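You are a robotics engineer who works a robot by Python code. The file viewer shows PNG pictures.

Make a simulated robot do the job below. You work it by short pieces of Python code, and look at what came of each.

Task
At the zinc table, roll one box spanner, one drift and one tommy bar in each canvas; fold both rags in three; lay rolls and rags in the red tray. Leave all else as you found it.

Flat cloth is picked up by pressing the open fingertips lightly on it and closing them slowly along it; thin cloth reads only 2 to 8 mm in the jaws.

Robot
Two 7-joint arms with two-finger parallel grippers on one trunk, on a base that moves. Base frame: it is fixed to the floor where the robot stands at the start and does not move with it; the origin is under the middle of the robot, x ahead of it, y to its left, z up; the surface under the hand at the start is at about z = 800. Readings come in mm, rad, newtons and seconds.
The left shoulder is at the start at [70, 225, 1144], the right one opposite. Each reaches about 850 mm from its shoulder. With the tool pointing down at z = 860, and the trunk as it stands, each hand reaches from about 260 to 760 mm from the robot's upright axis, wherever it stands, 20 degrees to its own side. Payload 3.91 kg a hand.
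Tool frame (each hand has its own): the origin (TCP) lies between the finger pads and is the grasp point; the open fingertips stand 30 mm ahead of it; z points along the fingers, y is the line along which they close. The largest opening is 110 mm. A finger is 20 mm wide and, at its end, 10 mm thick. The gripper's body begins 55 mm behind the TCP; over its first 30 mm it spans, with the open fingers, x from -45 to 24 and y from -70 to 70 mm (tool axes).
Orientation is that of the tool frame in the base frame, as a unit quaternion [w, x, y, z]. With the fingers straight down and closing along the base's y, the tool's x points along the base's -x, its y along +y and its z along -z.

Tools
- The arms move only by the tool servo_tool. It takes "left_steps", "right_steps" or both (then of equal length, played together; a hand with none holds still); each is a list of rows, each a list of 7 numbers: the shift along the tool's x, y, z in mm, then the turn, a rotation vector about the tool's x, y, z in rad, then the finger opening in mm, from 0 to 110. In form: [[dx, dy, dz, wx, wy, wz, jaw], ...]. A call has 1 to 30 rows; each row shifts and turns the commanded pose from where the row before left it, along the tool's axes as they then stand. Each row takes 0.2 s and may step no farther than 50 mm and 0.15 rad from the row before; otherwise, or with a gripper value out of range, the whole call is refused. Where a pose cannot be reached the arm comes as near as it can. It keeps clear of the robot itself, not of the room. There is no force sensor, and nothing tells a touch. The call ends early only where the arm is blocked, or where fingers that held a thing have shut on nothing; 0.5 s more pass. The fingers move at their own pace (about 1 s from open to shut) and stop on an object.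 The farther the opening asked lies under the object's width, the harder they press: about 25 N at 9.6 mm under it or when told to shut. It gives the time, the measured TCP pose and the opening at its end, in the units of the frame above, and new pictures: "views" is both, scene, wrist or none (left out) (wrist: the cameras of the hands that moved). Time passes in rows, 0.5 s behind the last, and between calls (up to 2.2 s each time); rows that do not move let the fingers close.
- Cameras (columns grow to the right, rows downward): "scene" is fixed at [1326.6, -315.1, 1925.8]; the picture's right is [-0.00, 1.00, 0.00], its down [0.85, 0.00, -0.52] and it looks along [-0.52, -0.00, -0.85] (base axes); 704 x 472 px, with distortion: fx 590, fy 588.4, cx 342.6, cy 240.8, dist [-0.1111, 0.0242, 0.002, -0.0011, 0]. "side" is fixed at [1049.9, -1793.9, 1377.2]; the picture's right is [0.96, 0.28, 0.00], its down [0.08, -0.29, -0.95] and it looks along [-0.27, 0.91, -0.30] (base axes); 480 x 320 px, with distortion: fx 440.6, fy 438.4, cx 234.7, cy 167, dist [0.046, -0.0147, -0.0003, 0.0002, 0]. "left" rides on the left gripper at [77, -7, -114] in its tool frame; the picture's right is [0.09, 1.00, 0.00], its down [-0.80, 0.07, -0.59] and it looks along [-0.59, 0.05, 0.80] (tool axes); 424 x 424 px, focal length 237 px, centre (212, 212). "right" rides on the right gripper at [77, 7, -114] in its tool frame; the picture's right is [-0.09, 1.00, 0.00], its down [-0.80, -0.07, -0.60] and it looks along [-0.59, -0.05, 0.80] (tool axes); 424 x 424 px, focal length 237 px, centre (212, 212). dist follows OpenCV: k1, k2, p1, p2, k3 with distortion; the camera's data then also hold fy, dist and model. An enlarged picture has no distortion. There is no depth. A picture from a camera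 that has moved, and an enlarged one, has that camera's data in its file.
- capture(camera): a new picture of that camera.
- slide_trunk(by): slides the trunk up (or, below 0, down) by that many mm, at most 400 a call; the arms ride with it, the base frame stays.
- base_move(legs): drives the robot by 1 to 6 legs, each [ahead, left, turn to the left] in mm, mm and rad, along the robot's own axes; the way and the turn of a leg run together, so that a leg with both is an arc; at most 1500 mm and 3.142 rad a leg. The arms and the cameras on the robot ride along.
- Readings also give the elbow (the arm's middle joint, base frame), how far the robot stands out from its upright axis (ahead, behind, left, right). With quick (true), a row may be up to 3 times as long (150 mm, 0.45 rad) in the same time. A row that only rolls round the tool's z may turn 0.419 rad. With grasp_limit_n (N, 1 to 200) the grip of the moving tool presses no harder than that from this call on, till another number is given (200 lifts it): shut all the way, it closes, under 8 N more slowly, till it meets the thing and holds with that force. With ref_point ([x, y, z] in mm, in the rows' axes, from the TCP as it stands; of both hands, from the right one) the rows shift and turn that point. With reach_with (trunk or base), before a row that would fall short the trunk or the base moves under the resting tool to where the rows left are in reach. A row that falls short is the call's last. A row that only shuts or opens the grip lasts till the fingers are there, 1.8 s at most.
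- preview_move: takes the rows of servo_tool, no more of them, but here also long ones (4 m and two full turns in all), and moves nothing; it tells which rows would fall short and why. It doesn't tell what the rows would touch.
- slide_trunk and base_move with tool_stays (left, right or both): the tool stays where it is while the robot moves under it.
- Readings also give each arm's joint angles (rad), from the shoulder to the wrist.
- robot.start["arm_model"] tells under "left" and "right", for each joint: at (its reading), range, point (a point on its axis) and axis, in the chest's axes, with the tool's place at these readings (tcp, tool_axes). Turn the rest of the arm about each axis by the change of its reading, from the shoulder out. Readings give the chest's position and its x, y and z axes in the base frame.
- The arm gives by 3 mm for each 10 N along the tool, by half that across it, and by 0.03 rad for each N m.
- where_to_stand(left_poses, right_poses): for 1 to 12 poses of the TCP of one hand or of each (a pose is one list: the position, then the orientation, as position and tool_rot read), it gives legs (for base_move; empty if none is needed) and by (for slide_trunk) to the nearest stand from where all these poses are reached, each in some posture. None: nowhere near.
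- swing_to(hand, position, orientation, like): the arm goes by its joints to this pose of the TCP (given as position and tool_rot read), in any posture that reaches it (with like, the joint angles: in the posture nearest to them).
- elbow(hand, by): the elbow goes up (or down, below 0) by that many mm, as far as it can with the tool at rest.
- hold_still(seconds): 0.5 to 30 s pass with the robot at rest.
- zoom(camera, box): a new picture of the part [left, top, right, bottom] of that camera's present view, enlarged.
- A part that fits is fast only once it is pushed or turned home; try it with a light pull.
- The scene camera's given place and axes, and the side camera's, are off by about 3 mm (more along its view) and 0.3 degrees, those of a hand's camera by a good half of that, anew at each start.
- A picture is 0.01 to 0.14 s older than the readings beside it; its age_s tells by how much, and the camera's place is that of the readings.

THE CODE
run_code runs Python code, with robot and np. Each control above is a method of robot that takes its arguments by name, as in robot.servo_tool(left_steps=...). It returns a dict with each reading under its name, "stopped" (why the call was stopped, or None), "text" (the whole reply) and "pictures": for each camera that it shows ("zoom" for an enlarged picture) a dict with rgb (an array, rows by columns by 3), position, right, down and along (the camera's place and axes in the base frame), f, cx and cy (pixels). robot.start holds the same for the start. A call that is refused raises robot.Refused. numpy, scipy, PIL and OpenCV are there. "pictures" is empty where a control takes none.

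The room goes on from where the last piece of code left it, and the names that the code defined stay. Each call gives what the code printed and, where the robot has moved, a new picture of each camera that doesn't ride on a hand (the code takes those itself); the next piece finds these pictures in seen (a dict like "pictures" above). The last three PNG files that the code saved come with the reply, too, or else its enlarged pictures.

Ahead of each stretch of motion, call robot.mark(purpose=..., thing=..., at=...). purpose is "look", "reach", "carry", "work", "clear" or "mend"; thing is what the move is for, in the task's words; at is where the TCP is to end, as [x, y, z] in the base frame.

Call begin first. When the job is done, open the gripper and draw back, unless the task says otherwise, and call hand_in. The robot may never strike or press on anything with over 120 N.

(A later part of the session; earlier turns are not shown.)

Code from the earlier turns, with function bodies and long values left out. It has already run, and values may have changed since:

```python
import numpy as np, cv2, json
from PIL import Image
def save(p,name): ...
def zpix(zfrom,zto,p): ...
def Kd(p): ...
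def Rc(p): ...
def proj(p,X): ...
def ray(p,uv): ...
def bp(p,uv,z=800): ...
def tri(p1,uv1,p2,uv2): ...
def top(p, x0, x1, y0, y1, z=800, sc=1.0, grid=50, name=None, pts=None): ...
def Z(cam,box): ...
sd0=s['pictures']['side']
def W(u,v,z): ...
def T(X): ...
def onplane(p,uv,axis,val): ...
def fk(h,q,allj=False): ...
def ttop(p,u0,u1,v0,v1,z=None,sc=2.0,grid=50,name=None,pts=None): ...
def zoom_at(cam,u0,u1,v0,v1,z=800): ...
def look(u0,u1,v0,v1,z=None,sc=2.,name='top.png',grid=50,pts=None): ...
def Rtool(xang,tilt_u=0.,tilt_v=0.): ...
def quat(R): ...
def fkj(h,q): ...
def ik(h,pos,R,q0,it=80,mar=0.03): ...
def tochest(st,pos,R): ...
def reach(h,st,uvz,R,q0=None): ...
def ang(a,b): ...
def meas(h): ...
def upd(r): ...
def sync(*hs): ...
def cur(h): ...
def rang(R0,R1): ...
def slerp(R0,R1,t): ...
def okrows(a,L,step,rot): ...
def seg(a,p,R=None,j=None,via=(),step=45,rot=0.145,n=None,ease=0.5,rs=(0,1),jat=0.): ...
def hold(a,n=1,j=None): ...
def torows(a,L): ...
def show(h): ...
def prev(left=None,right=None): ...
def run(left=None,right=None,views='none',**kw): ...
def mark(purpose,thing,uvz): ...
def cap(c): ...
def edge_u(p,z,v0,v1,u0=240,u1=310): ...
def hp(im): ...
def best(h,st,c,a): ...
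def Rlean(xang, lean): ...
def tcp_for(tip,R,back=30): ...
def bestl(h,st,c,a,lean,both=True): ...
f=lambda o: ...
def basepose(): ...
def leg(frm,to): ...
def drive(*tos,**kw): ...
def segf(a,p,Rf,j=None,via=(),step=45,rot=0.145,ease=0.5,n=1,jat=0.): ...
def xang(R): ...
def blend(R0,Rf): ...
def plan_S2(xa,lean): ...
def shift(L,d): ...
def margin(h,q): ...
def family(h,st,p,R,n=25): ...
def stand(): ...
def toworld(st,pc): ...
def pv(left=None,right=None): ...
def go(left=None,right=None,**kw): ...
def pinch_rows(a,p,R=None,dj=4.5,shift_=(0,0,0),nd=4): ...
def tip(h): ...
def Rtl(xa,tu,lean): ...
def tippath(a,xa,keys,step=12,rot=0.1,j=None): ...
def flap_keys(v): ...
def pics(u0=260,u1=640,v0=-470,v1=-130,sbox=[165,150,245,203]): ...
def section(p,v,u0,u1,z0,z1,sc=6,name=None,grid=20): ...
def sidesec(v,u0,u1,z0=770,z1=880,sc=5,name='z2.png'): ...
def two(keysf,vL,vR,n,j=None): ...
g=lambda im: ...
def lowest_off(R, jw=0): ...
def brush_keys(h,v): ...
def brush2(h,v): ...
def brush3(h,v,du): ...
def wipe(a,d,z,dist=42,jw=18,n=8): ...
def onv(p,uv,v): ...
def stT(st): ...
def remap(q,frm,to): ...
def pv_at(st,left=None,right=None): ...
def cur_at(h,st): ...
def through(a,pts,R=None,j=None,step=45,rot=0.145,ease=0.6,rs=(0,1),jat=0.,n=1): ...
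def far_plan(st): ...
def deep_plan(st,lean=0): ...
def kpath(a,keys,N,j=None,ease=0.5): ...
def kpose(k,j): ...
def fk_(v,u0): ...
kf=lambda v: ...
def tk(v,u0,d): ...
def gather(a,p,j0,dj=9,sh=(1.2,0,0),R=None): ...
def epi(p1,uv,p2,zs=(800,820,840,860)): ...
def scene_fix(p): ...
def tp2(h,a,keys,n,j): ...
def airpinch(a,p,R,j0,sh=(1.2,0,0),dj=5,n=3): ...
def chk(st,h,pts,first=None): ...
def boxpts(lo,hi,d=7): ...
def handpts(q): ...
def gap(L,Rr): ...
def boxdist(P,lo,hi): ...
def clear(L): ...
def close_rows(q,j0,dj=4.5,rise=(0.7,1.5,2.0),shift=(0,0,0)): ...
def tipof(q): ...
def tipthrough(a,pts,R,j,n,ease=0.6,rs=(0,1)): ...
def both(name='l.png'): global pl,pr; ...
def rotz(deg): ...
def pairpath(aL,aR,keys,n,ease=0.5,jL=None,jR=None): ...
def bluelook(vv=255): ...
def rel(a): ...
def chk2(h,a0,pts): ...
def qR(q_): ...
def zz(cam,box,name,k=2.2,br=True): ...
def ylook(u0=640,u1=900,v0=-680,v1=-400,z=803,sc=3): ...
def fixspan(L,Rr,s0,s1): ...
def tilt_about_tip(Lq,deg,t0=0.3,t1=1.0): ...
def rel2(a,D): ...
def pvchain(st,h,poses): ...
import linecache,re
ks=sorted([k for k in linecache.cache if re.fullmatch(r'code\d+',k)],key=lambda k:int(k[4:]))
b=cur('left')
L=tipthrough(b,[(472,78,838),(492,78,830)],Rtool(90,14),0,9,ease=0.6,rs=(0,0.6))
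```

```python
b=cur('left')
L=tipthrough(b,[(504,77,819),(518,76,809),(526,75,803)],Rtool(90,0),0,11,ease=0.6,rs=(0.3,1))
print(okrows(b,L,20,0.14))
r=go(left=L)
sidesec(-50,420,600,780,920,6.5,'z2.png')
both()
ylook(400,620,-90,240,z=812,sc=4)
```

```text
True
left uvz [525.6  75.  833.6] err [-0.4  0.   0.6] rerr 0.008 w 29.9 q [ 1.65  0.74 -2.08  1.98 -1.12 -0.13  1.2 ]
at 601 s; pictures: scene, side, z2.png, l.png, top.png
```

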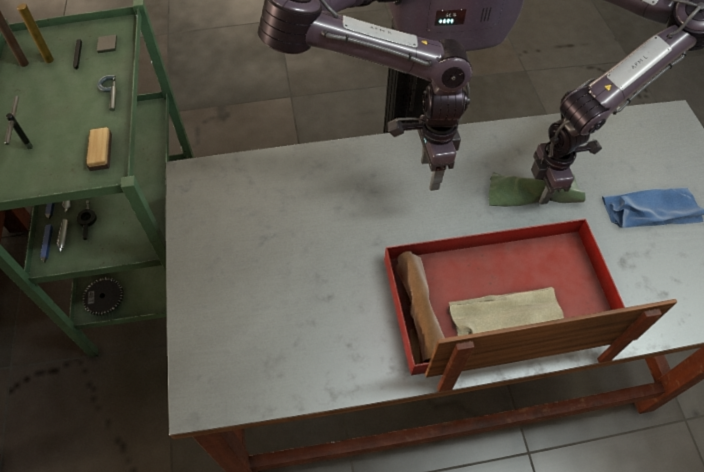

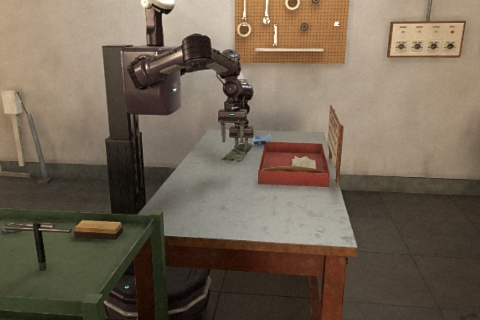

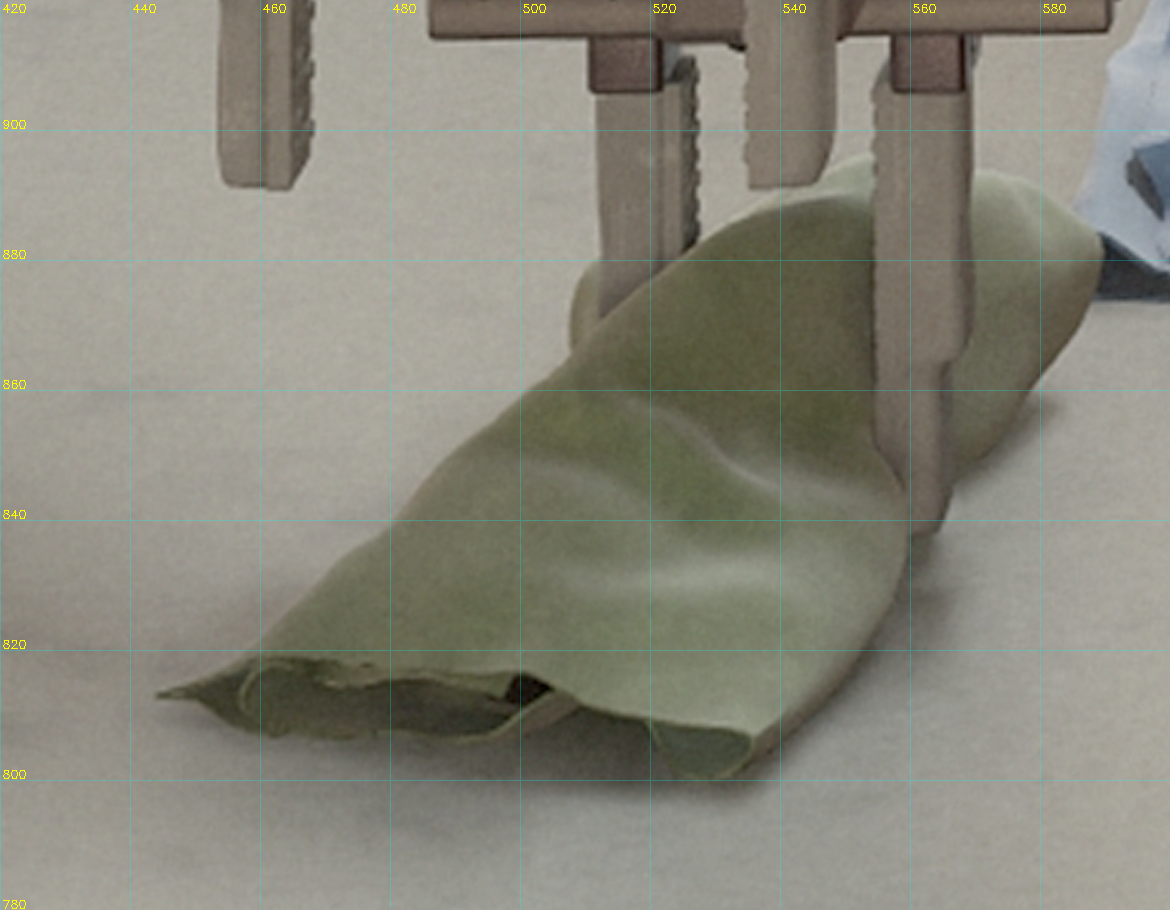

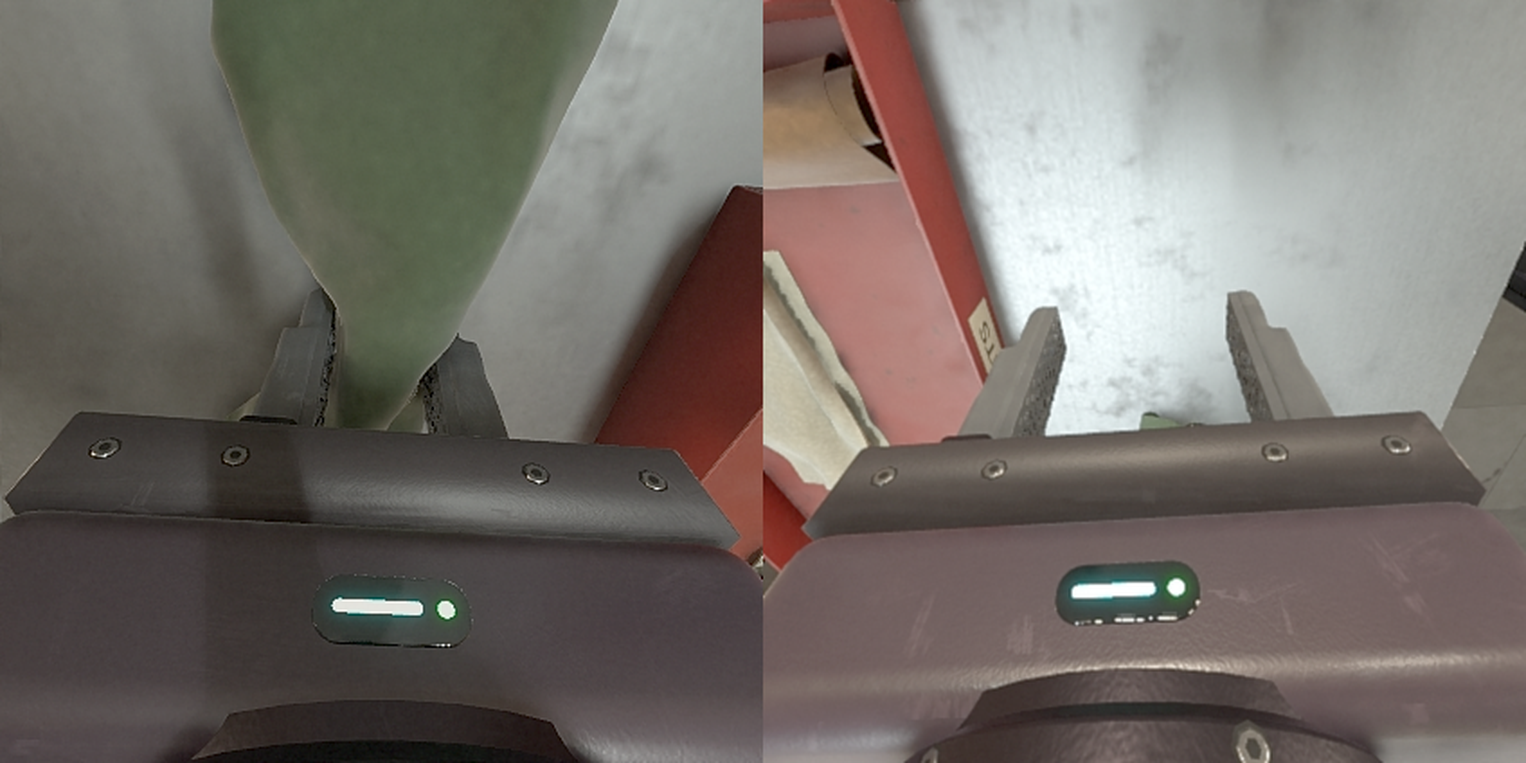

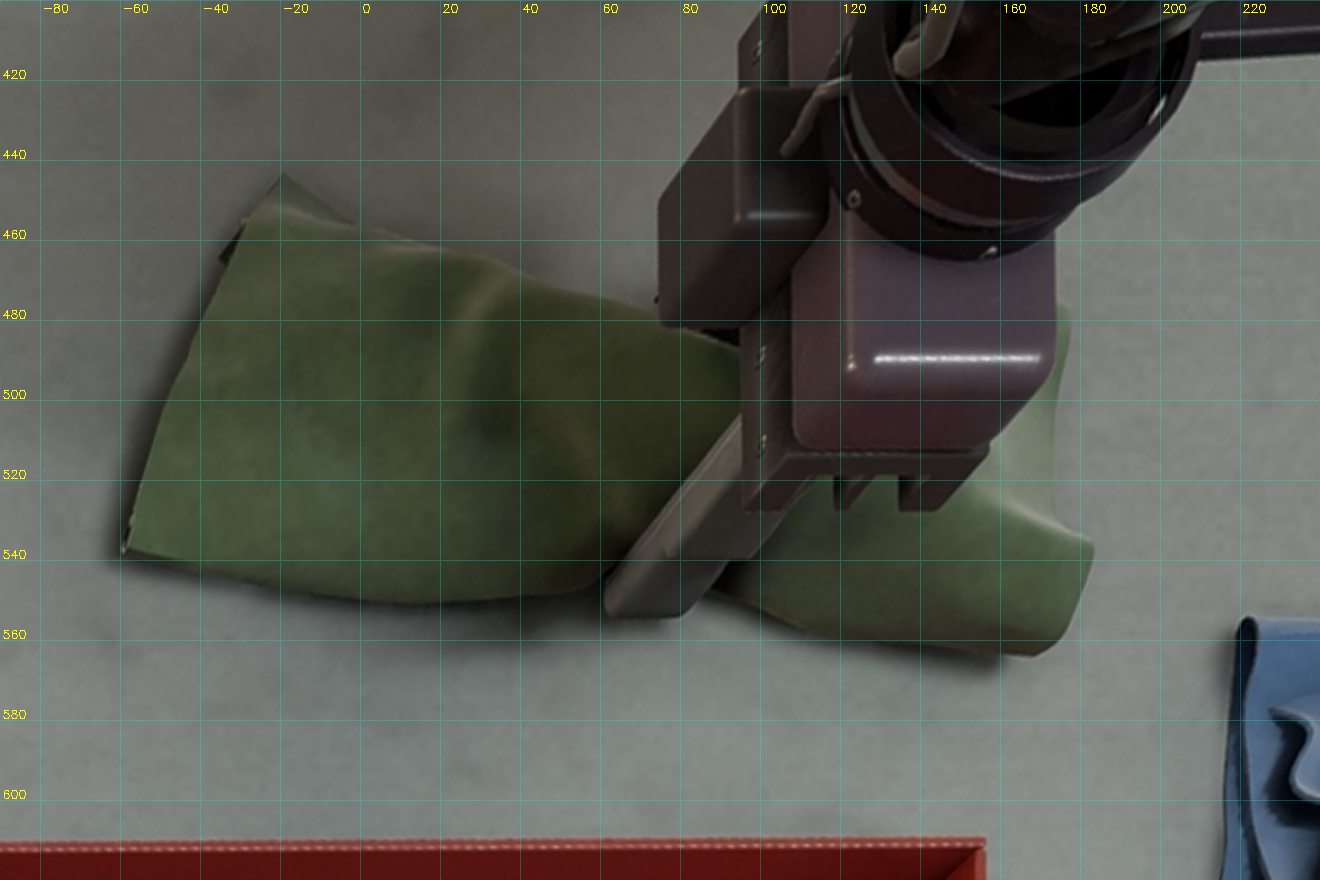

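```python
b=cur('left'); a=cur('right')
mark('mend','green roll',(490,190,880))
L=[(b[0]+np.array([0,0,0.4*i]),b[1],float(j)) for i,j in enumerate((20,28,35,43,52,62))]
L+=through(L[-1],[(527,76,865),(522,100,895),(500,190,885)],Rtool(90),62,n=11,ease=0.7)
R_=hold(a,6)+seg(a,(468,-62,885),Rtool(-90),40,via=[(490,-120,950)],n=11,ease=0.7)
print(min(gap(L,R_)))
r=go(left=L,right=R_)
both()
sidesec(-40,420,600,780,900,6.5,'z2.png')
ylook(400,620,-90,240,z=812,sc=4)
```

```text
152
left uvz [499.8 190.5 885.2] err [-0.2  0.5  0.2] rerr 0.003 w 62.5 q [ 1.84  1.19 -2.12  2.14 -1.26 -0.08  0.92]
right uvz [468.5 -60.7 885.5] err [0.5 1.3 0.5] rerr 0.005 w 40.2 q [ 1.74  0.07 -1.94  1.88 -1.18  0.05  1.78]
at 606 s; pictures: scene, side, l.png, z2.png, top.png
```

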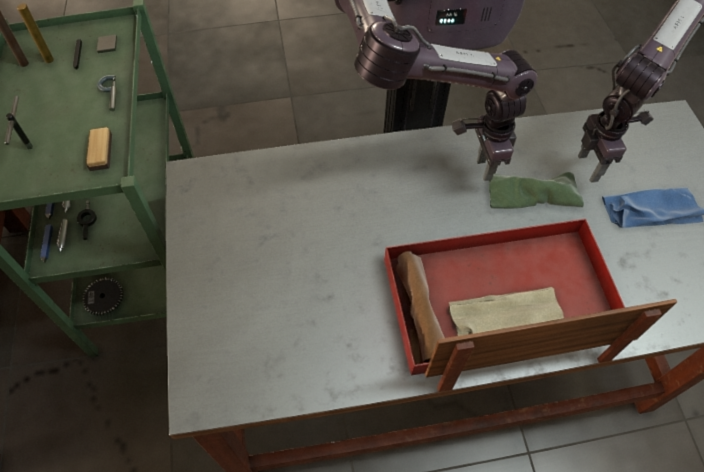

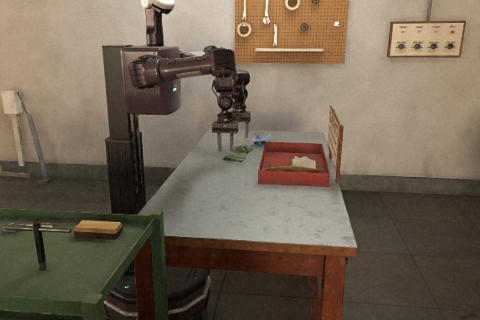

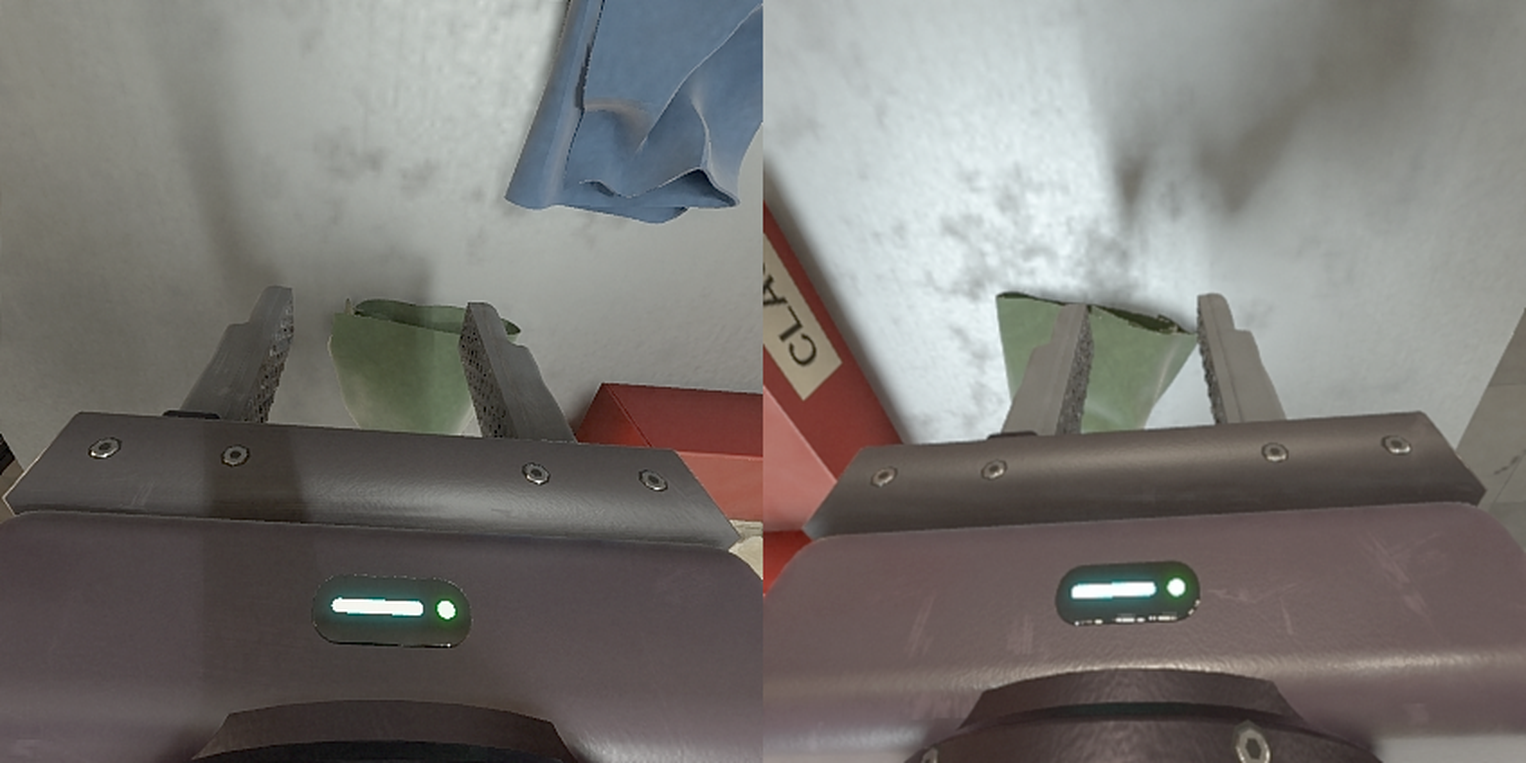

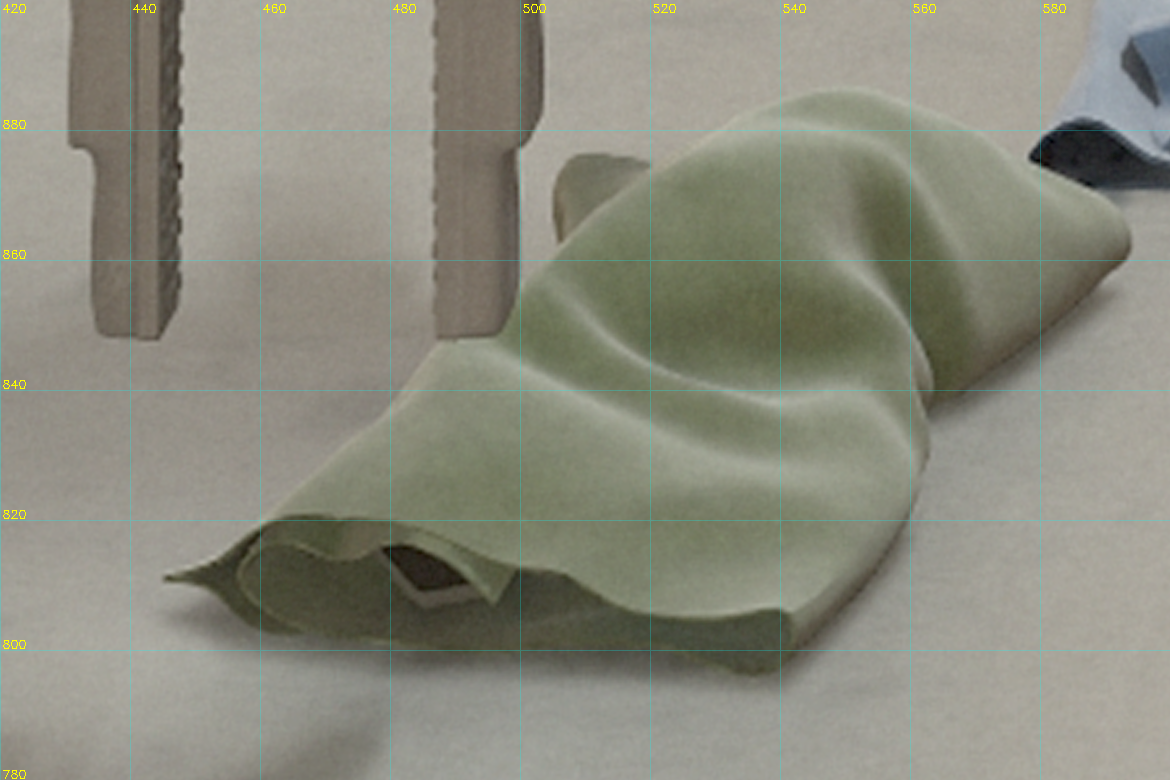

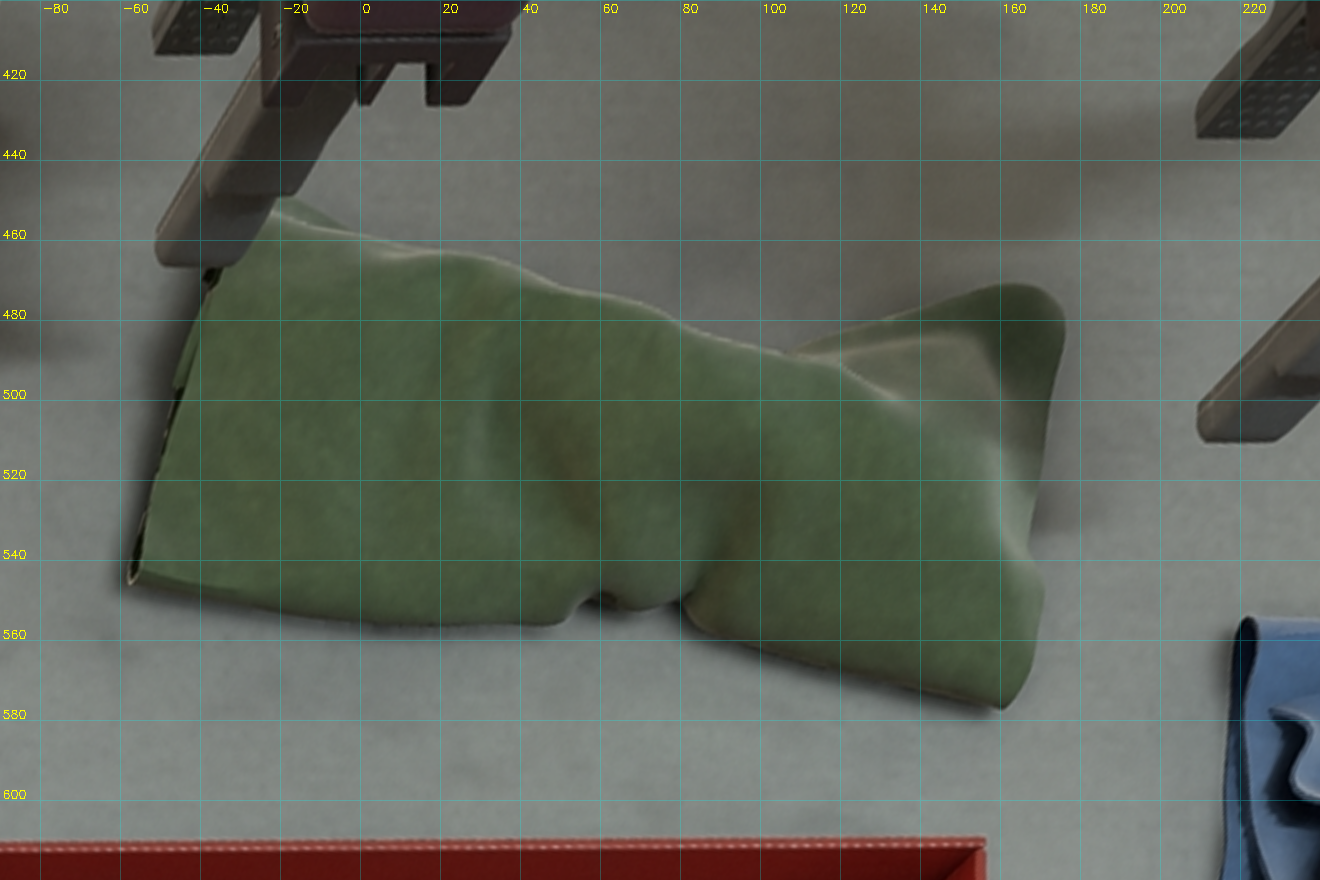

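```python
zl=zz('left',[170,145,300,245],'z1.png',k=1.8)
zr=zz('right',[120,140,260,245],'z3.png',k=1.8)
sidesec(-35,435,555,785,850,11,'z2.png')
```

```text
at 606 s; pictures: z1.png, z3.png, z2.png
```

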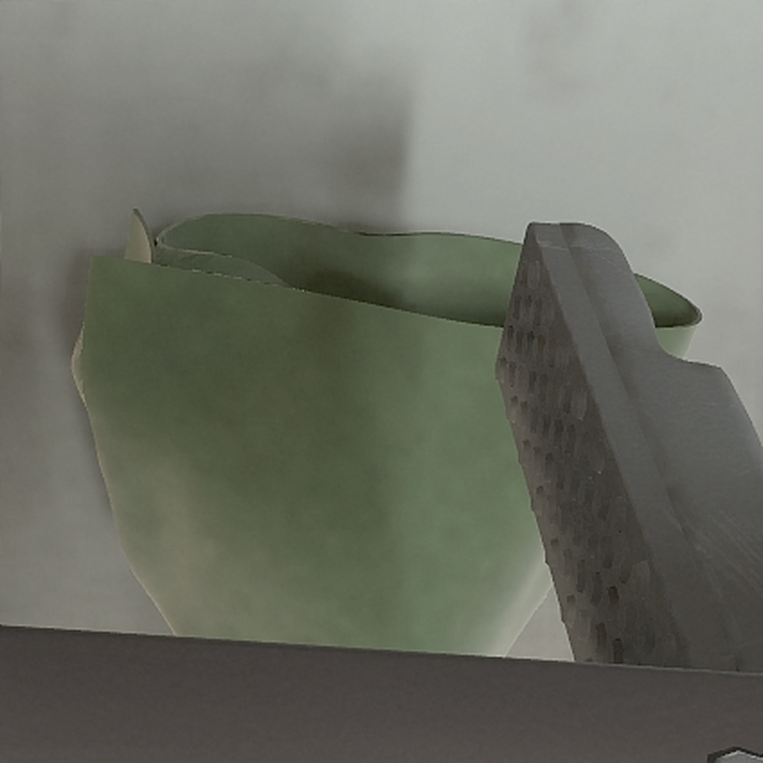

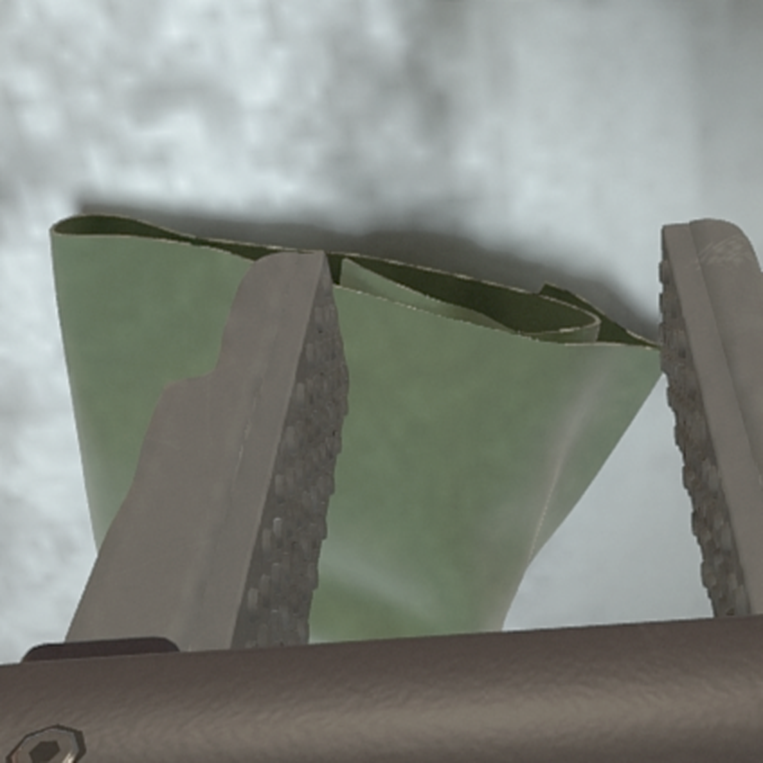

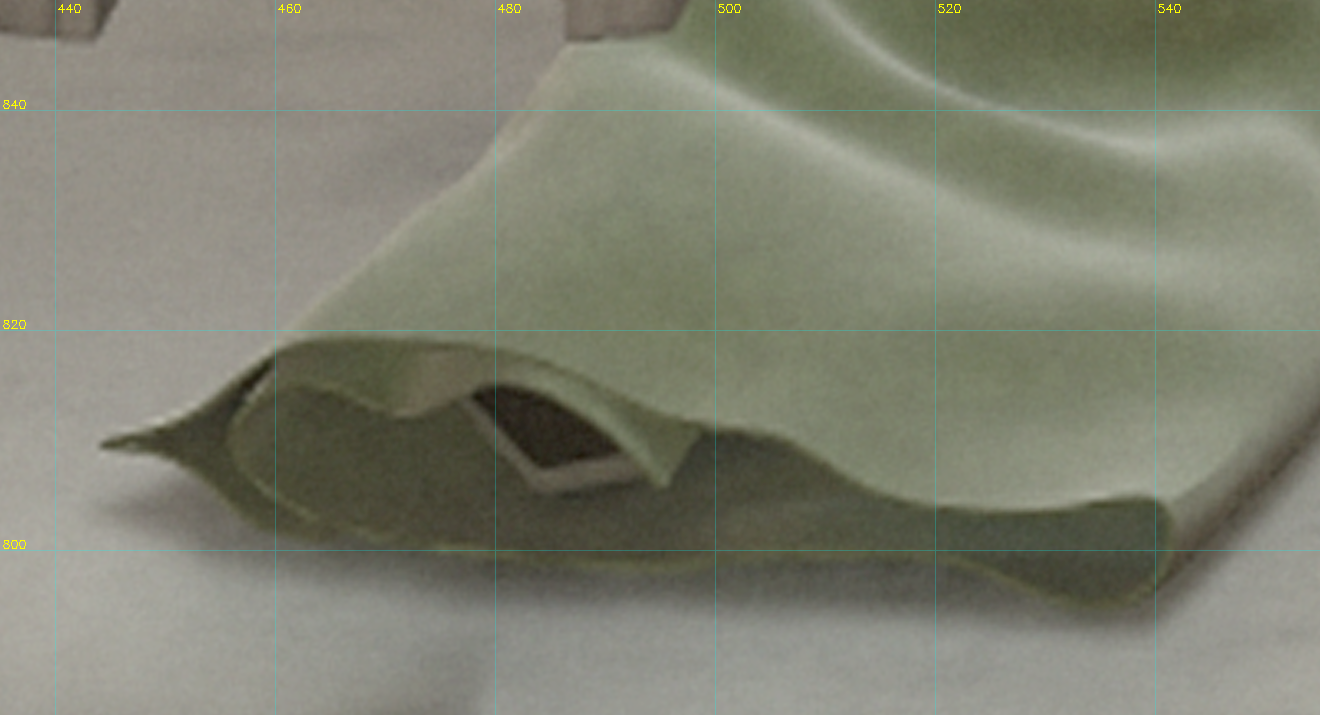

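```python
def ray_(p,x,y):
    d=np.array(p['along'])+np.array(p['right'])*(x-p['cx'])/p['f']+np.array(p['down'])*(y-p['cy'])/p['f']
    return np.array(p['position'],float),d/np.linalg.norm(d)
def tri_(*rs):
    A=sum(np.eye(3)-np.outer(d,d) for o,d in rs); b_=sum((np.eye(3)-np.outer(d,d))@o for o,d in rs)
    X=np.linalg.solve(A,b_); e=[np.linalg.norm((np.eye(3)-np.outer(d,d))@(X-o)) for o,d in rs]
    return T(X).round(1),np.round(e,1)
def onz_(r,z):
    o,d=r; return T(o+d*(z-o[2])/d[2]).round(1)
k=1.8
for nm,p_,xy in [('R fold',zr,(660,347)),('R tail corner',zr,(545,284)),('R inner bend',zr,(600,325)),('R flap corner',zr,(345,259)),('R front',zr,(52,228)),
                 ('L top fold',zl,(91,257)),('L tail corner',zl,(136,209)),('L inner bend',zl,(157,242)),('L kink',zl,(72,362)),('L front',zl,(701,318))]:
    r_=ray_(p_,xy[0]/k,xy[1]/k); print(nm,[onz_(r_,z) for z in (802,812,825)])
print(T(np.array(sd0['position'])))
s_=zoom_at('scene',450,540,110,200); sf=scene_fix(s_)
Image.fromarray(g(s_['rgb'])).resize((s_['rgb'].shape[1]*2,s_['rgb'].shape[0]*2),Image.LANCZOS).save('z1.png')
sidesec(168,455,600,785,860,9,'z2.png')
ttop(zl,450,590,100,200,806,8,10,'top.png')
```

```text
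R fold [array([444.2, -21. , 802. ]), array([445.1, -26.9, 812. ]), array([446.3, -34.5, 825. ])]
R tail corner [array([463.5, -35. , 802. ]), array([463.4, -40.1, 812. ]), array([463.3, -46.8, 825. ])]
R inner bend [array([454.5, -26.3, 802. ]), array([454.9, -31.9, 812. ]), array([455.4, -39.2, 825. ])]
R flap corner [array([496.6, -42.4, 802. ]), array([494.9, -47.2, 812. ]), array([492.6, -53.4, 825. ])]
R front [array([544., -52., 802.]), array([539.9, -56.3, 812. ]), array([534.5, -61.9, 825. ])]
L top fold [array([478. , 162.7, 802. ]), array([478.7, 168. , 812. ]), array([479.7, 174.8, 825. ])]
L tail corner [array([484.7, 171.6, 802. ]), array([485.2, 176.4, 812. ]), array([485.7, 182.7, 825. ])]
L inner bend [array([488.2, 166.2, 802. ]), array([488.5, 171.3, 812. ]), array([488.8, 178. , 825. ])]
L kink [array([475.2, 142.9, 802. ]), array([476.1, 149.2, 812. ]), array([477.3, 157.4, 825. ])]
L front [array([577.3, 160.1, 802. ]), array([573. , 165.5, 812. ]), array([567.5, 172.6, 825. ])]
[  746.81098476 -1939.75270925  1377.2       ]
at 606 s; pictures: z1.png, z2.png, top.png
```

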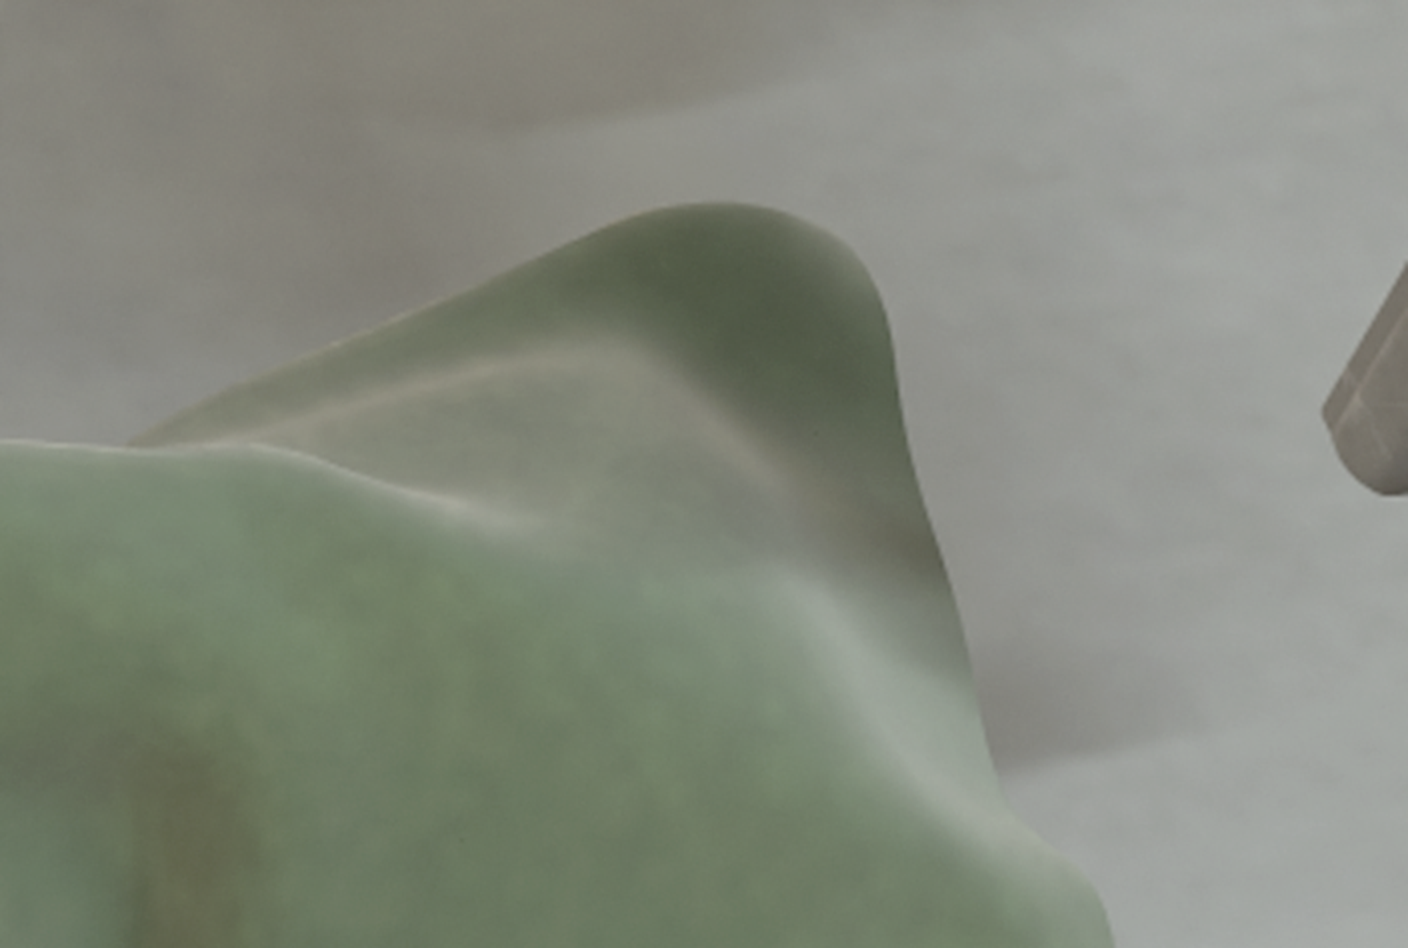

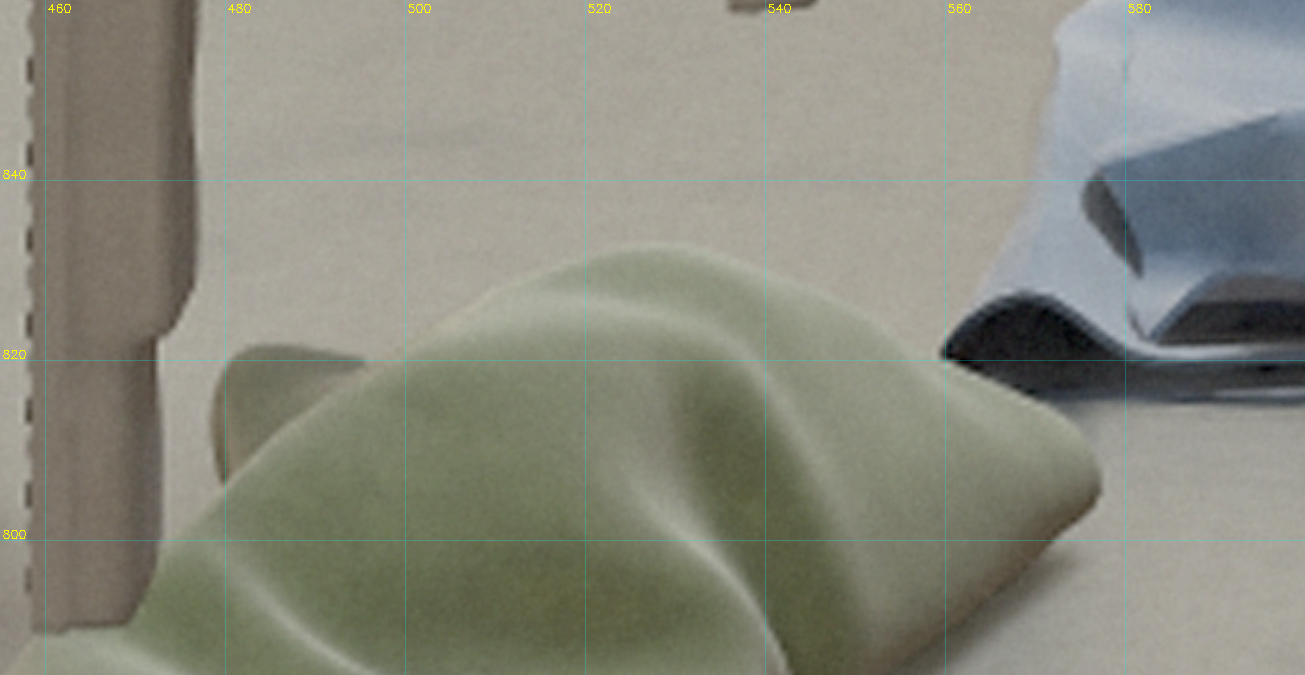

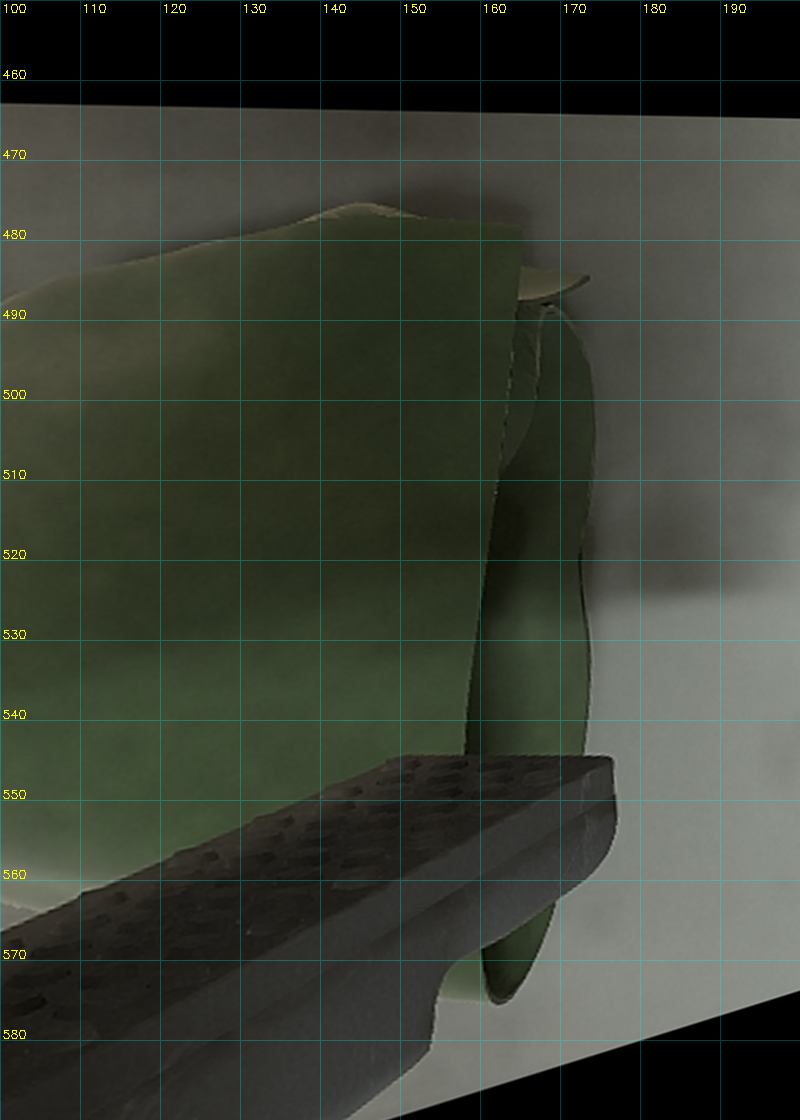

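```python
b=cur('left'); a=cur('right')
mark('mend','green roll',(440,164,831))
L=seg(b,(461.5,164.5,830.9),Rtool(90),30,via=[(461.5,164.5,880)],n=9,ease=0.9)
R_=seg(a,(428,-22,830.9),Rtool(-90),30,via=[(428,-22,880)],n=9,ease=0.9)
print(min(gap(L,R_)))
r=go(left=L,right=R_)
zl=zz('left',[120,90,300,245],'z1.png',k=1.8)
zr=zz('right',[120,90,300,245],'z3.png',k=1.8)
sidesec(-35,400,555,785,850,8.5,'z2.png')
```

```text
96
left uvz [461.3 165.3 832.1] err [-0.2  0.8  1.2] rerr 0.006 w 30.6 q [ 1.66  1.15 -2.15  2.19 -1.13 -0.25  0.98]
right uvz [427.7 -21.1 831.5] err [-0.3  0.9  0.6] rerr 0.007 w 30.2 q [ 1.62 -0.12 -2.01  1.79 -1.13 -0.05  1.87]
at 609 s; pictures: scene, side, z1.png, z3.png, z2.png
```

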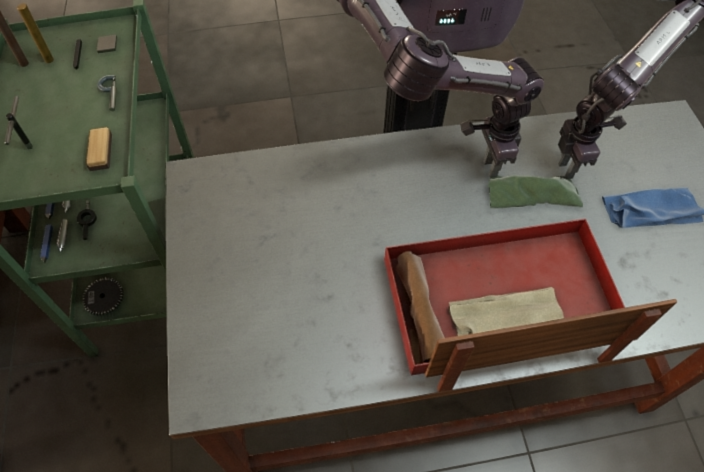

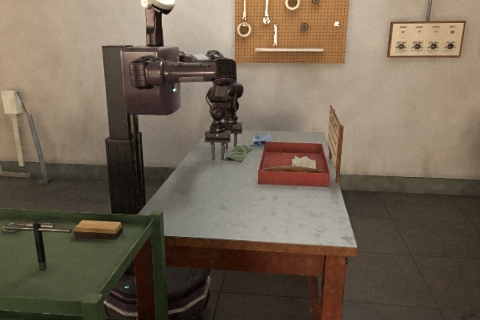

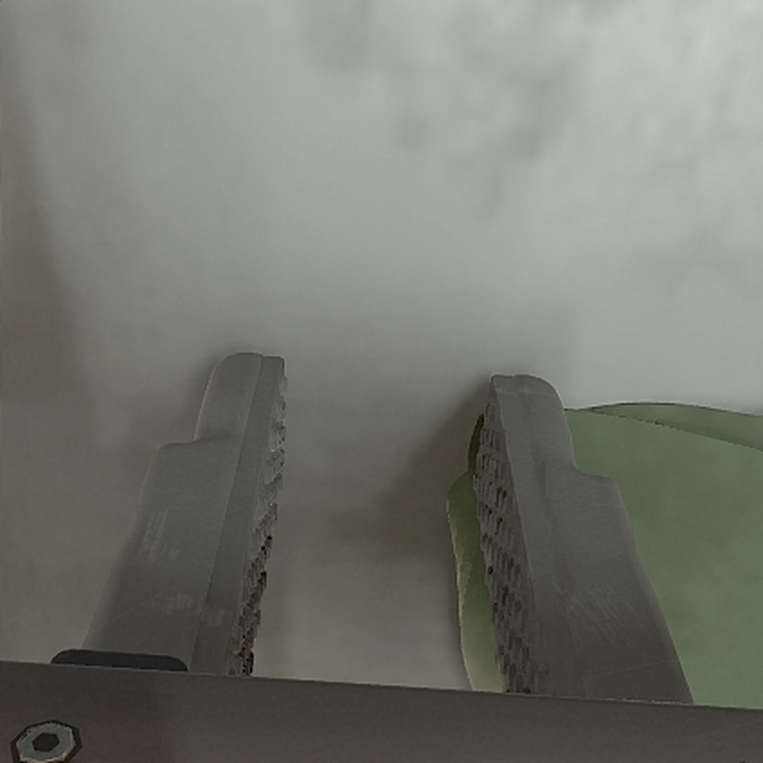

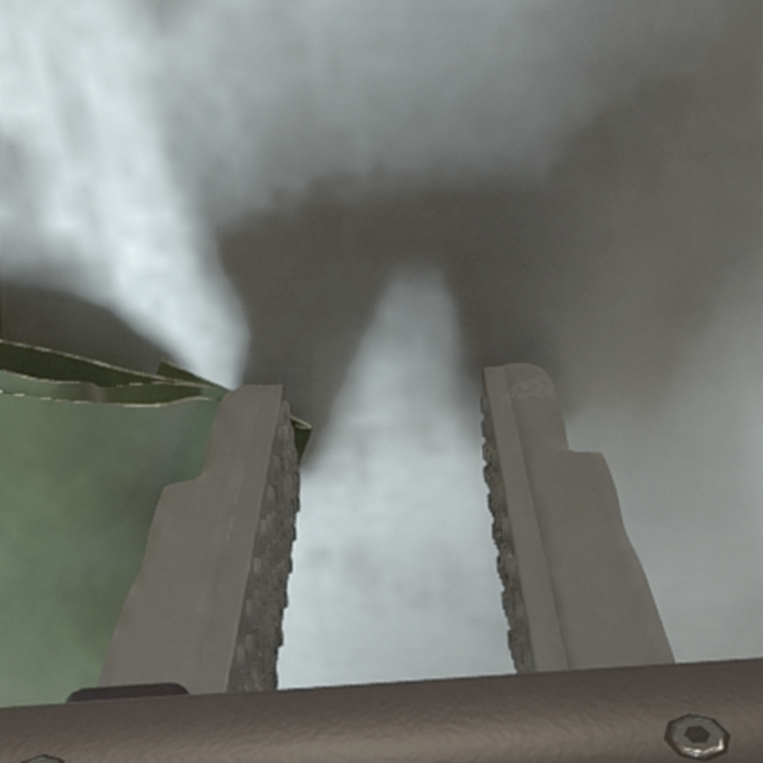

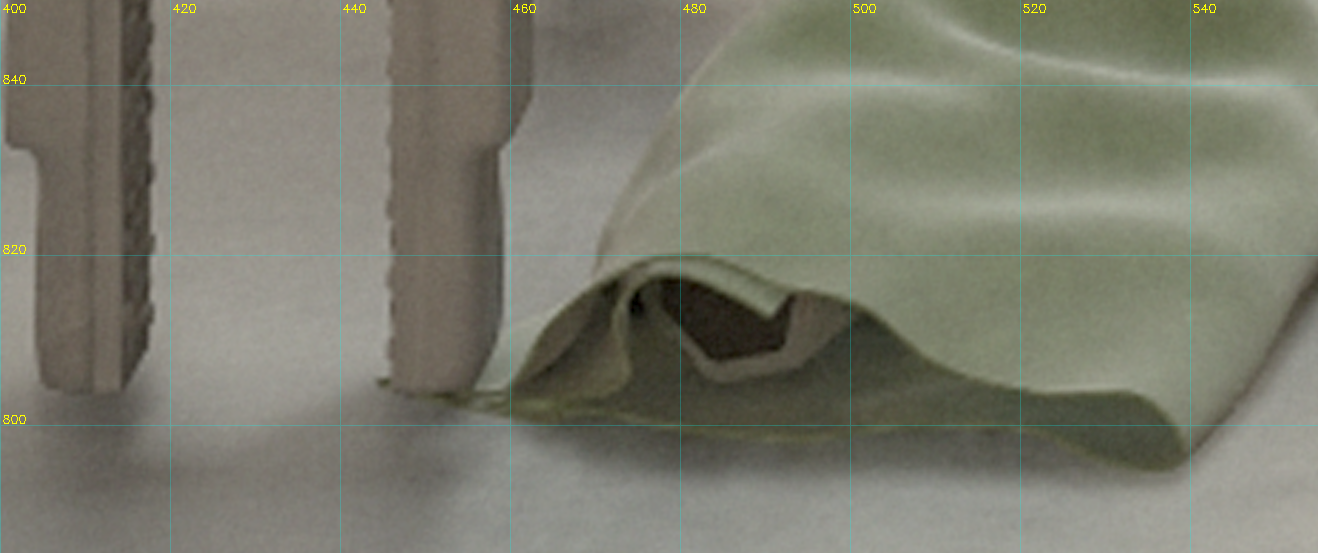

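```python
b=cur('left'); a=cur('right')
L=[(b[0]+np.array([-2.5*i,0,0]),b[1],30.) for i in range(1,5)]
R_=[(a[0]+np.array([-2.5*i,0,0]),a[1],30.) for i in range(1,5)]
r=go(left=L,right=R_)
zl=zz('left',[190,90,370,245],'z1.png',k=1.8)
zr=zz('right',[60,90,240,245],'z3.png',k=1.8)
sidesec(-35,400,555,785,850,8.5,'z2.png')
```

```text
left uvz [452.9 164.9 832.1] err [1.4 0.4 1.2] rerr 0.008 w 30.8 q [ 1.66  1.18 -2.15  2.22 -1.13 -0.27  0.98]
right uvz [419.  -21.2 831.5] err [1.  0.8 0.6] rerr 0.009 w 30.3 q [ 1.62 -0.12 -2.01  1.81 -1.14 -0.06  1.9 ]
at 613 s; pictures: scene, side, z1.png, z3.png, z2.png
```

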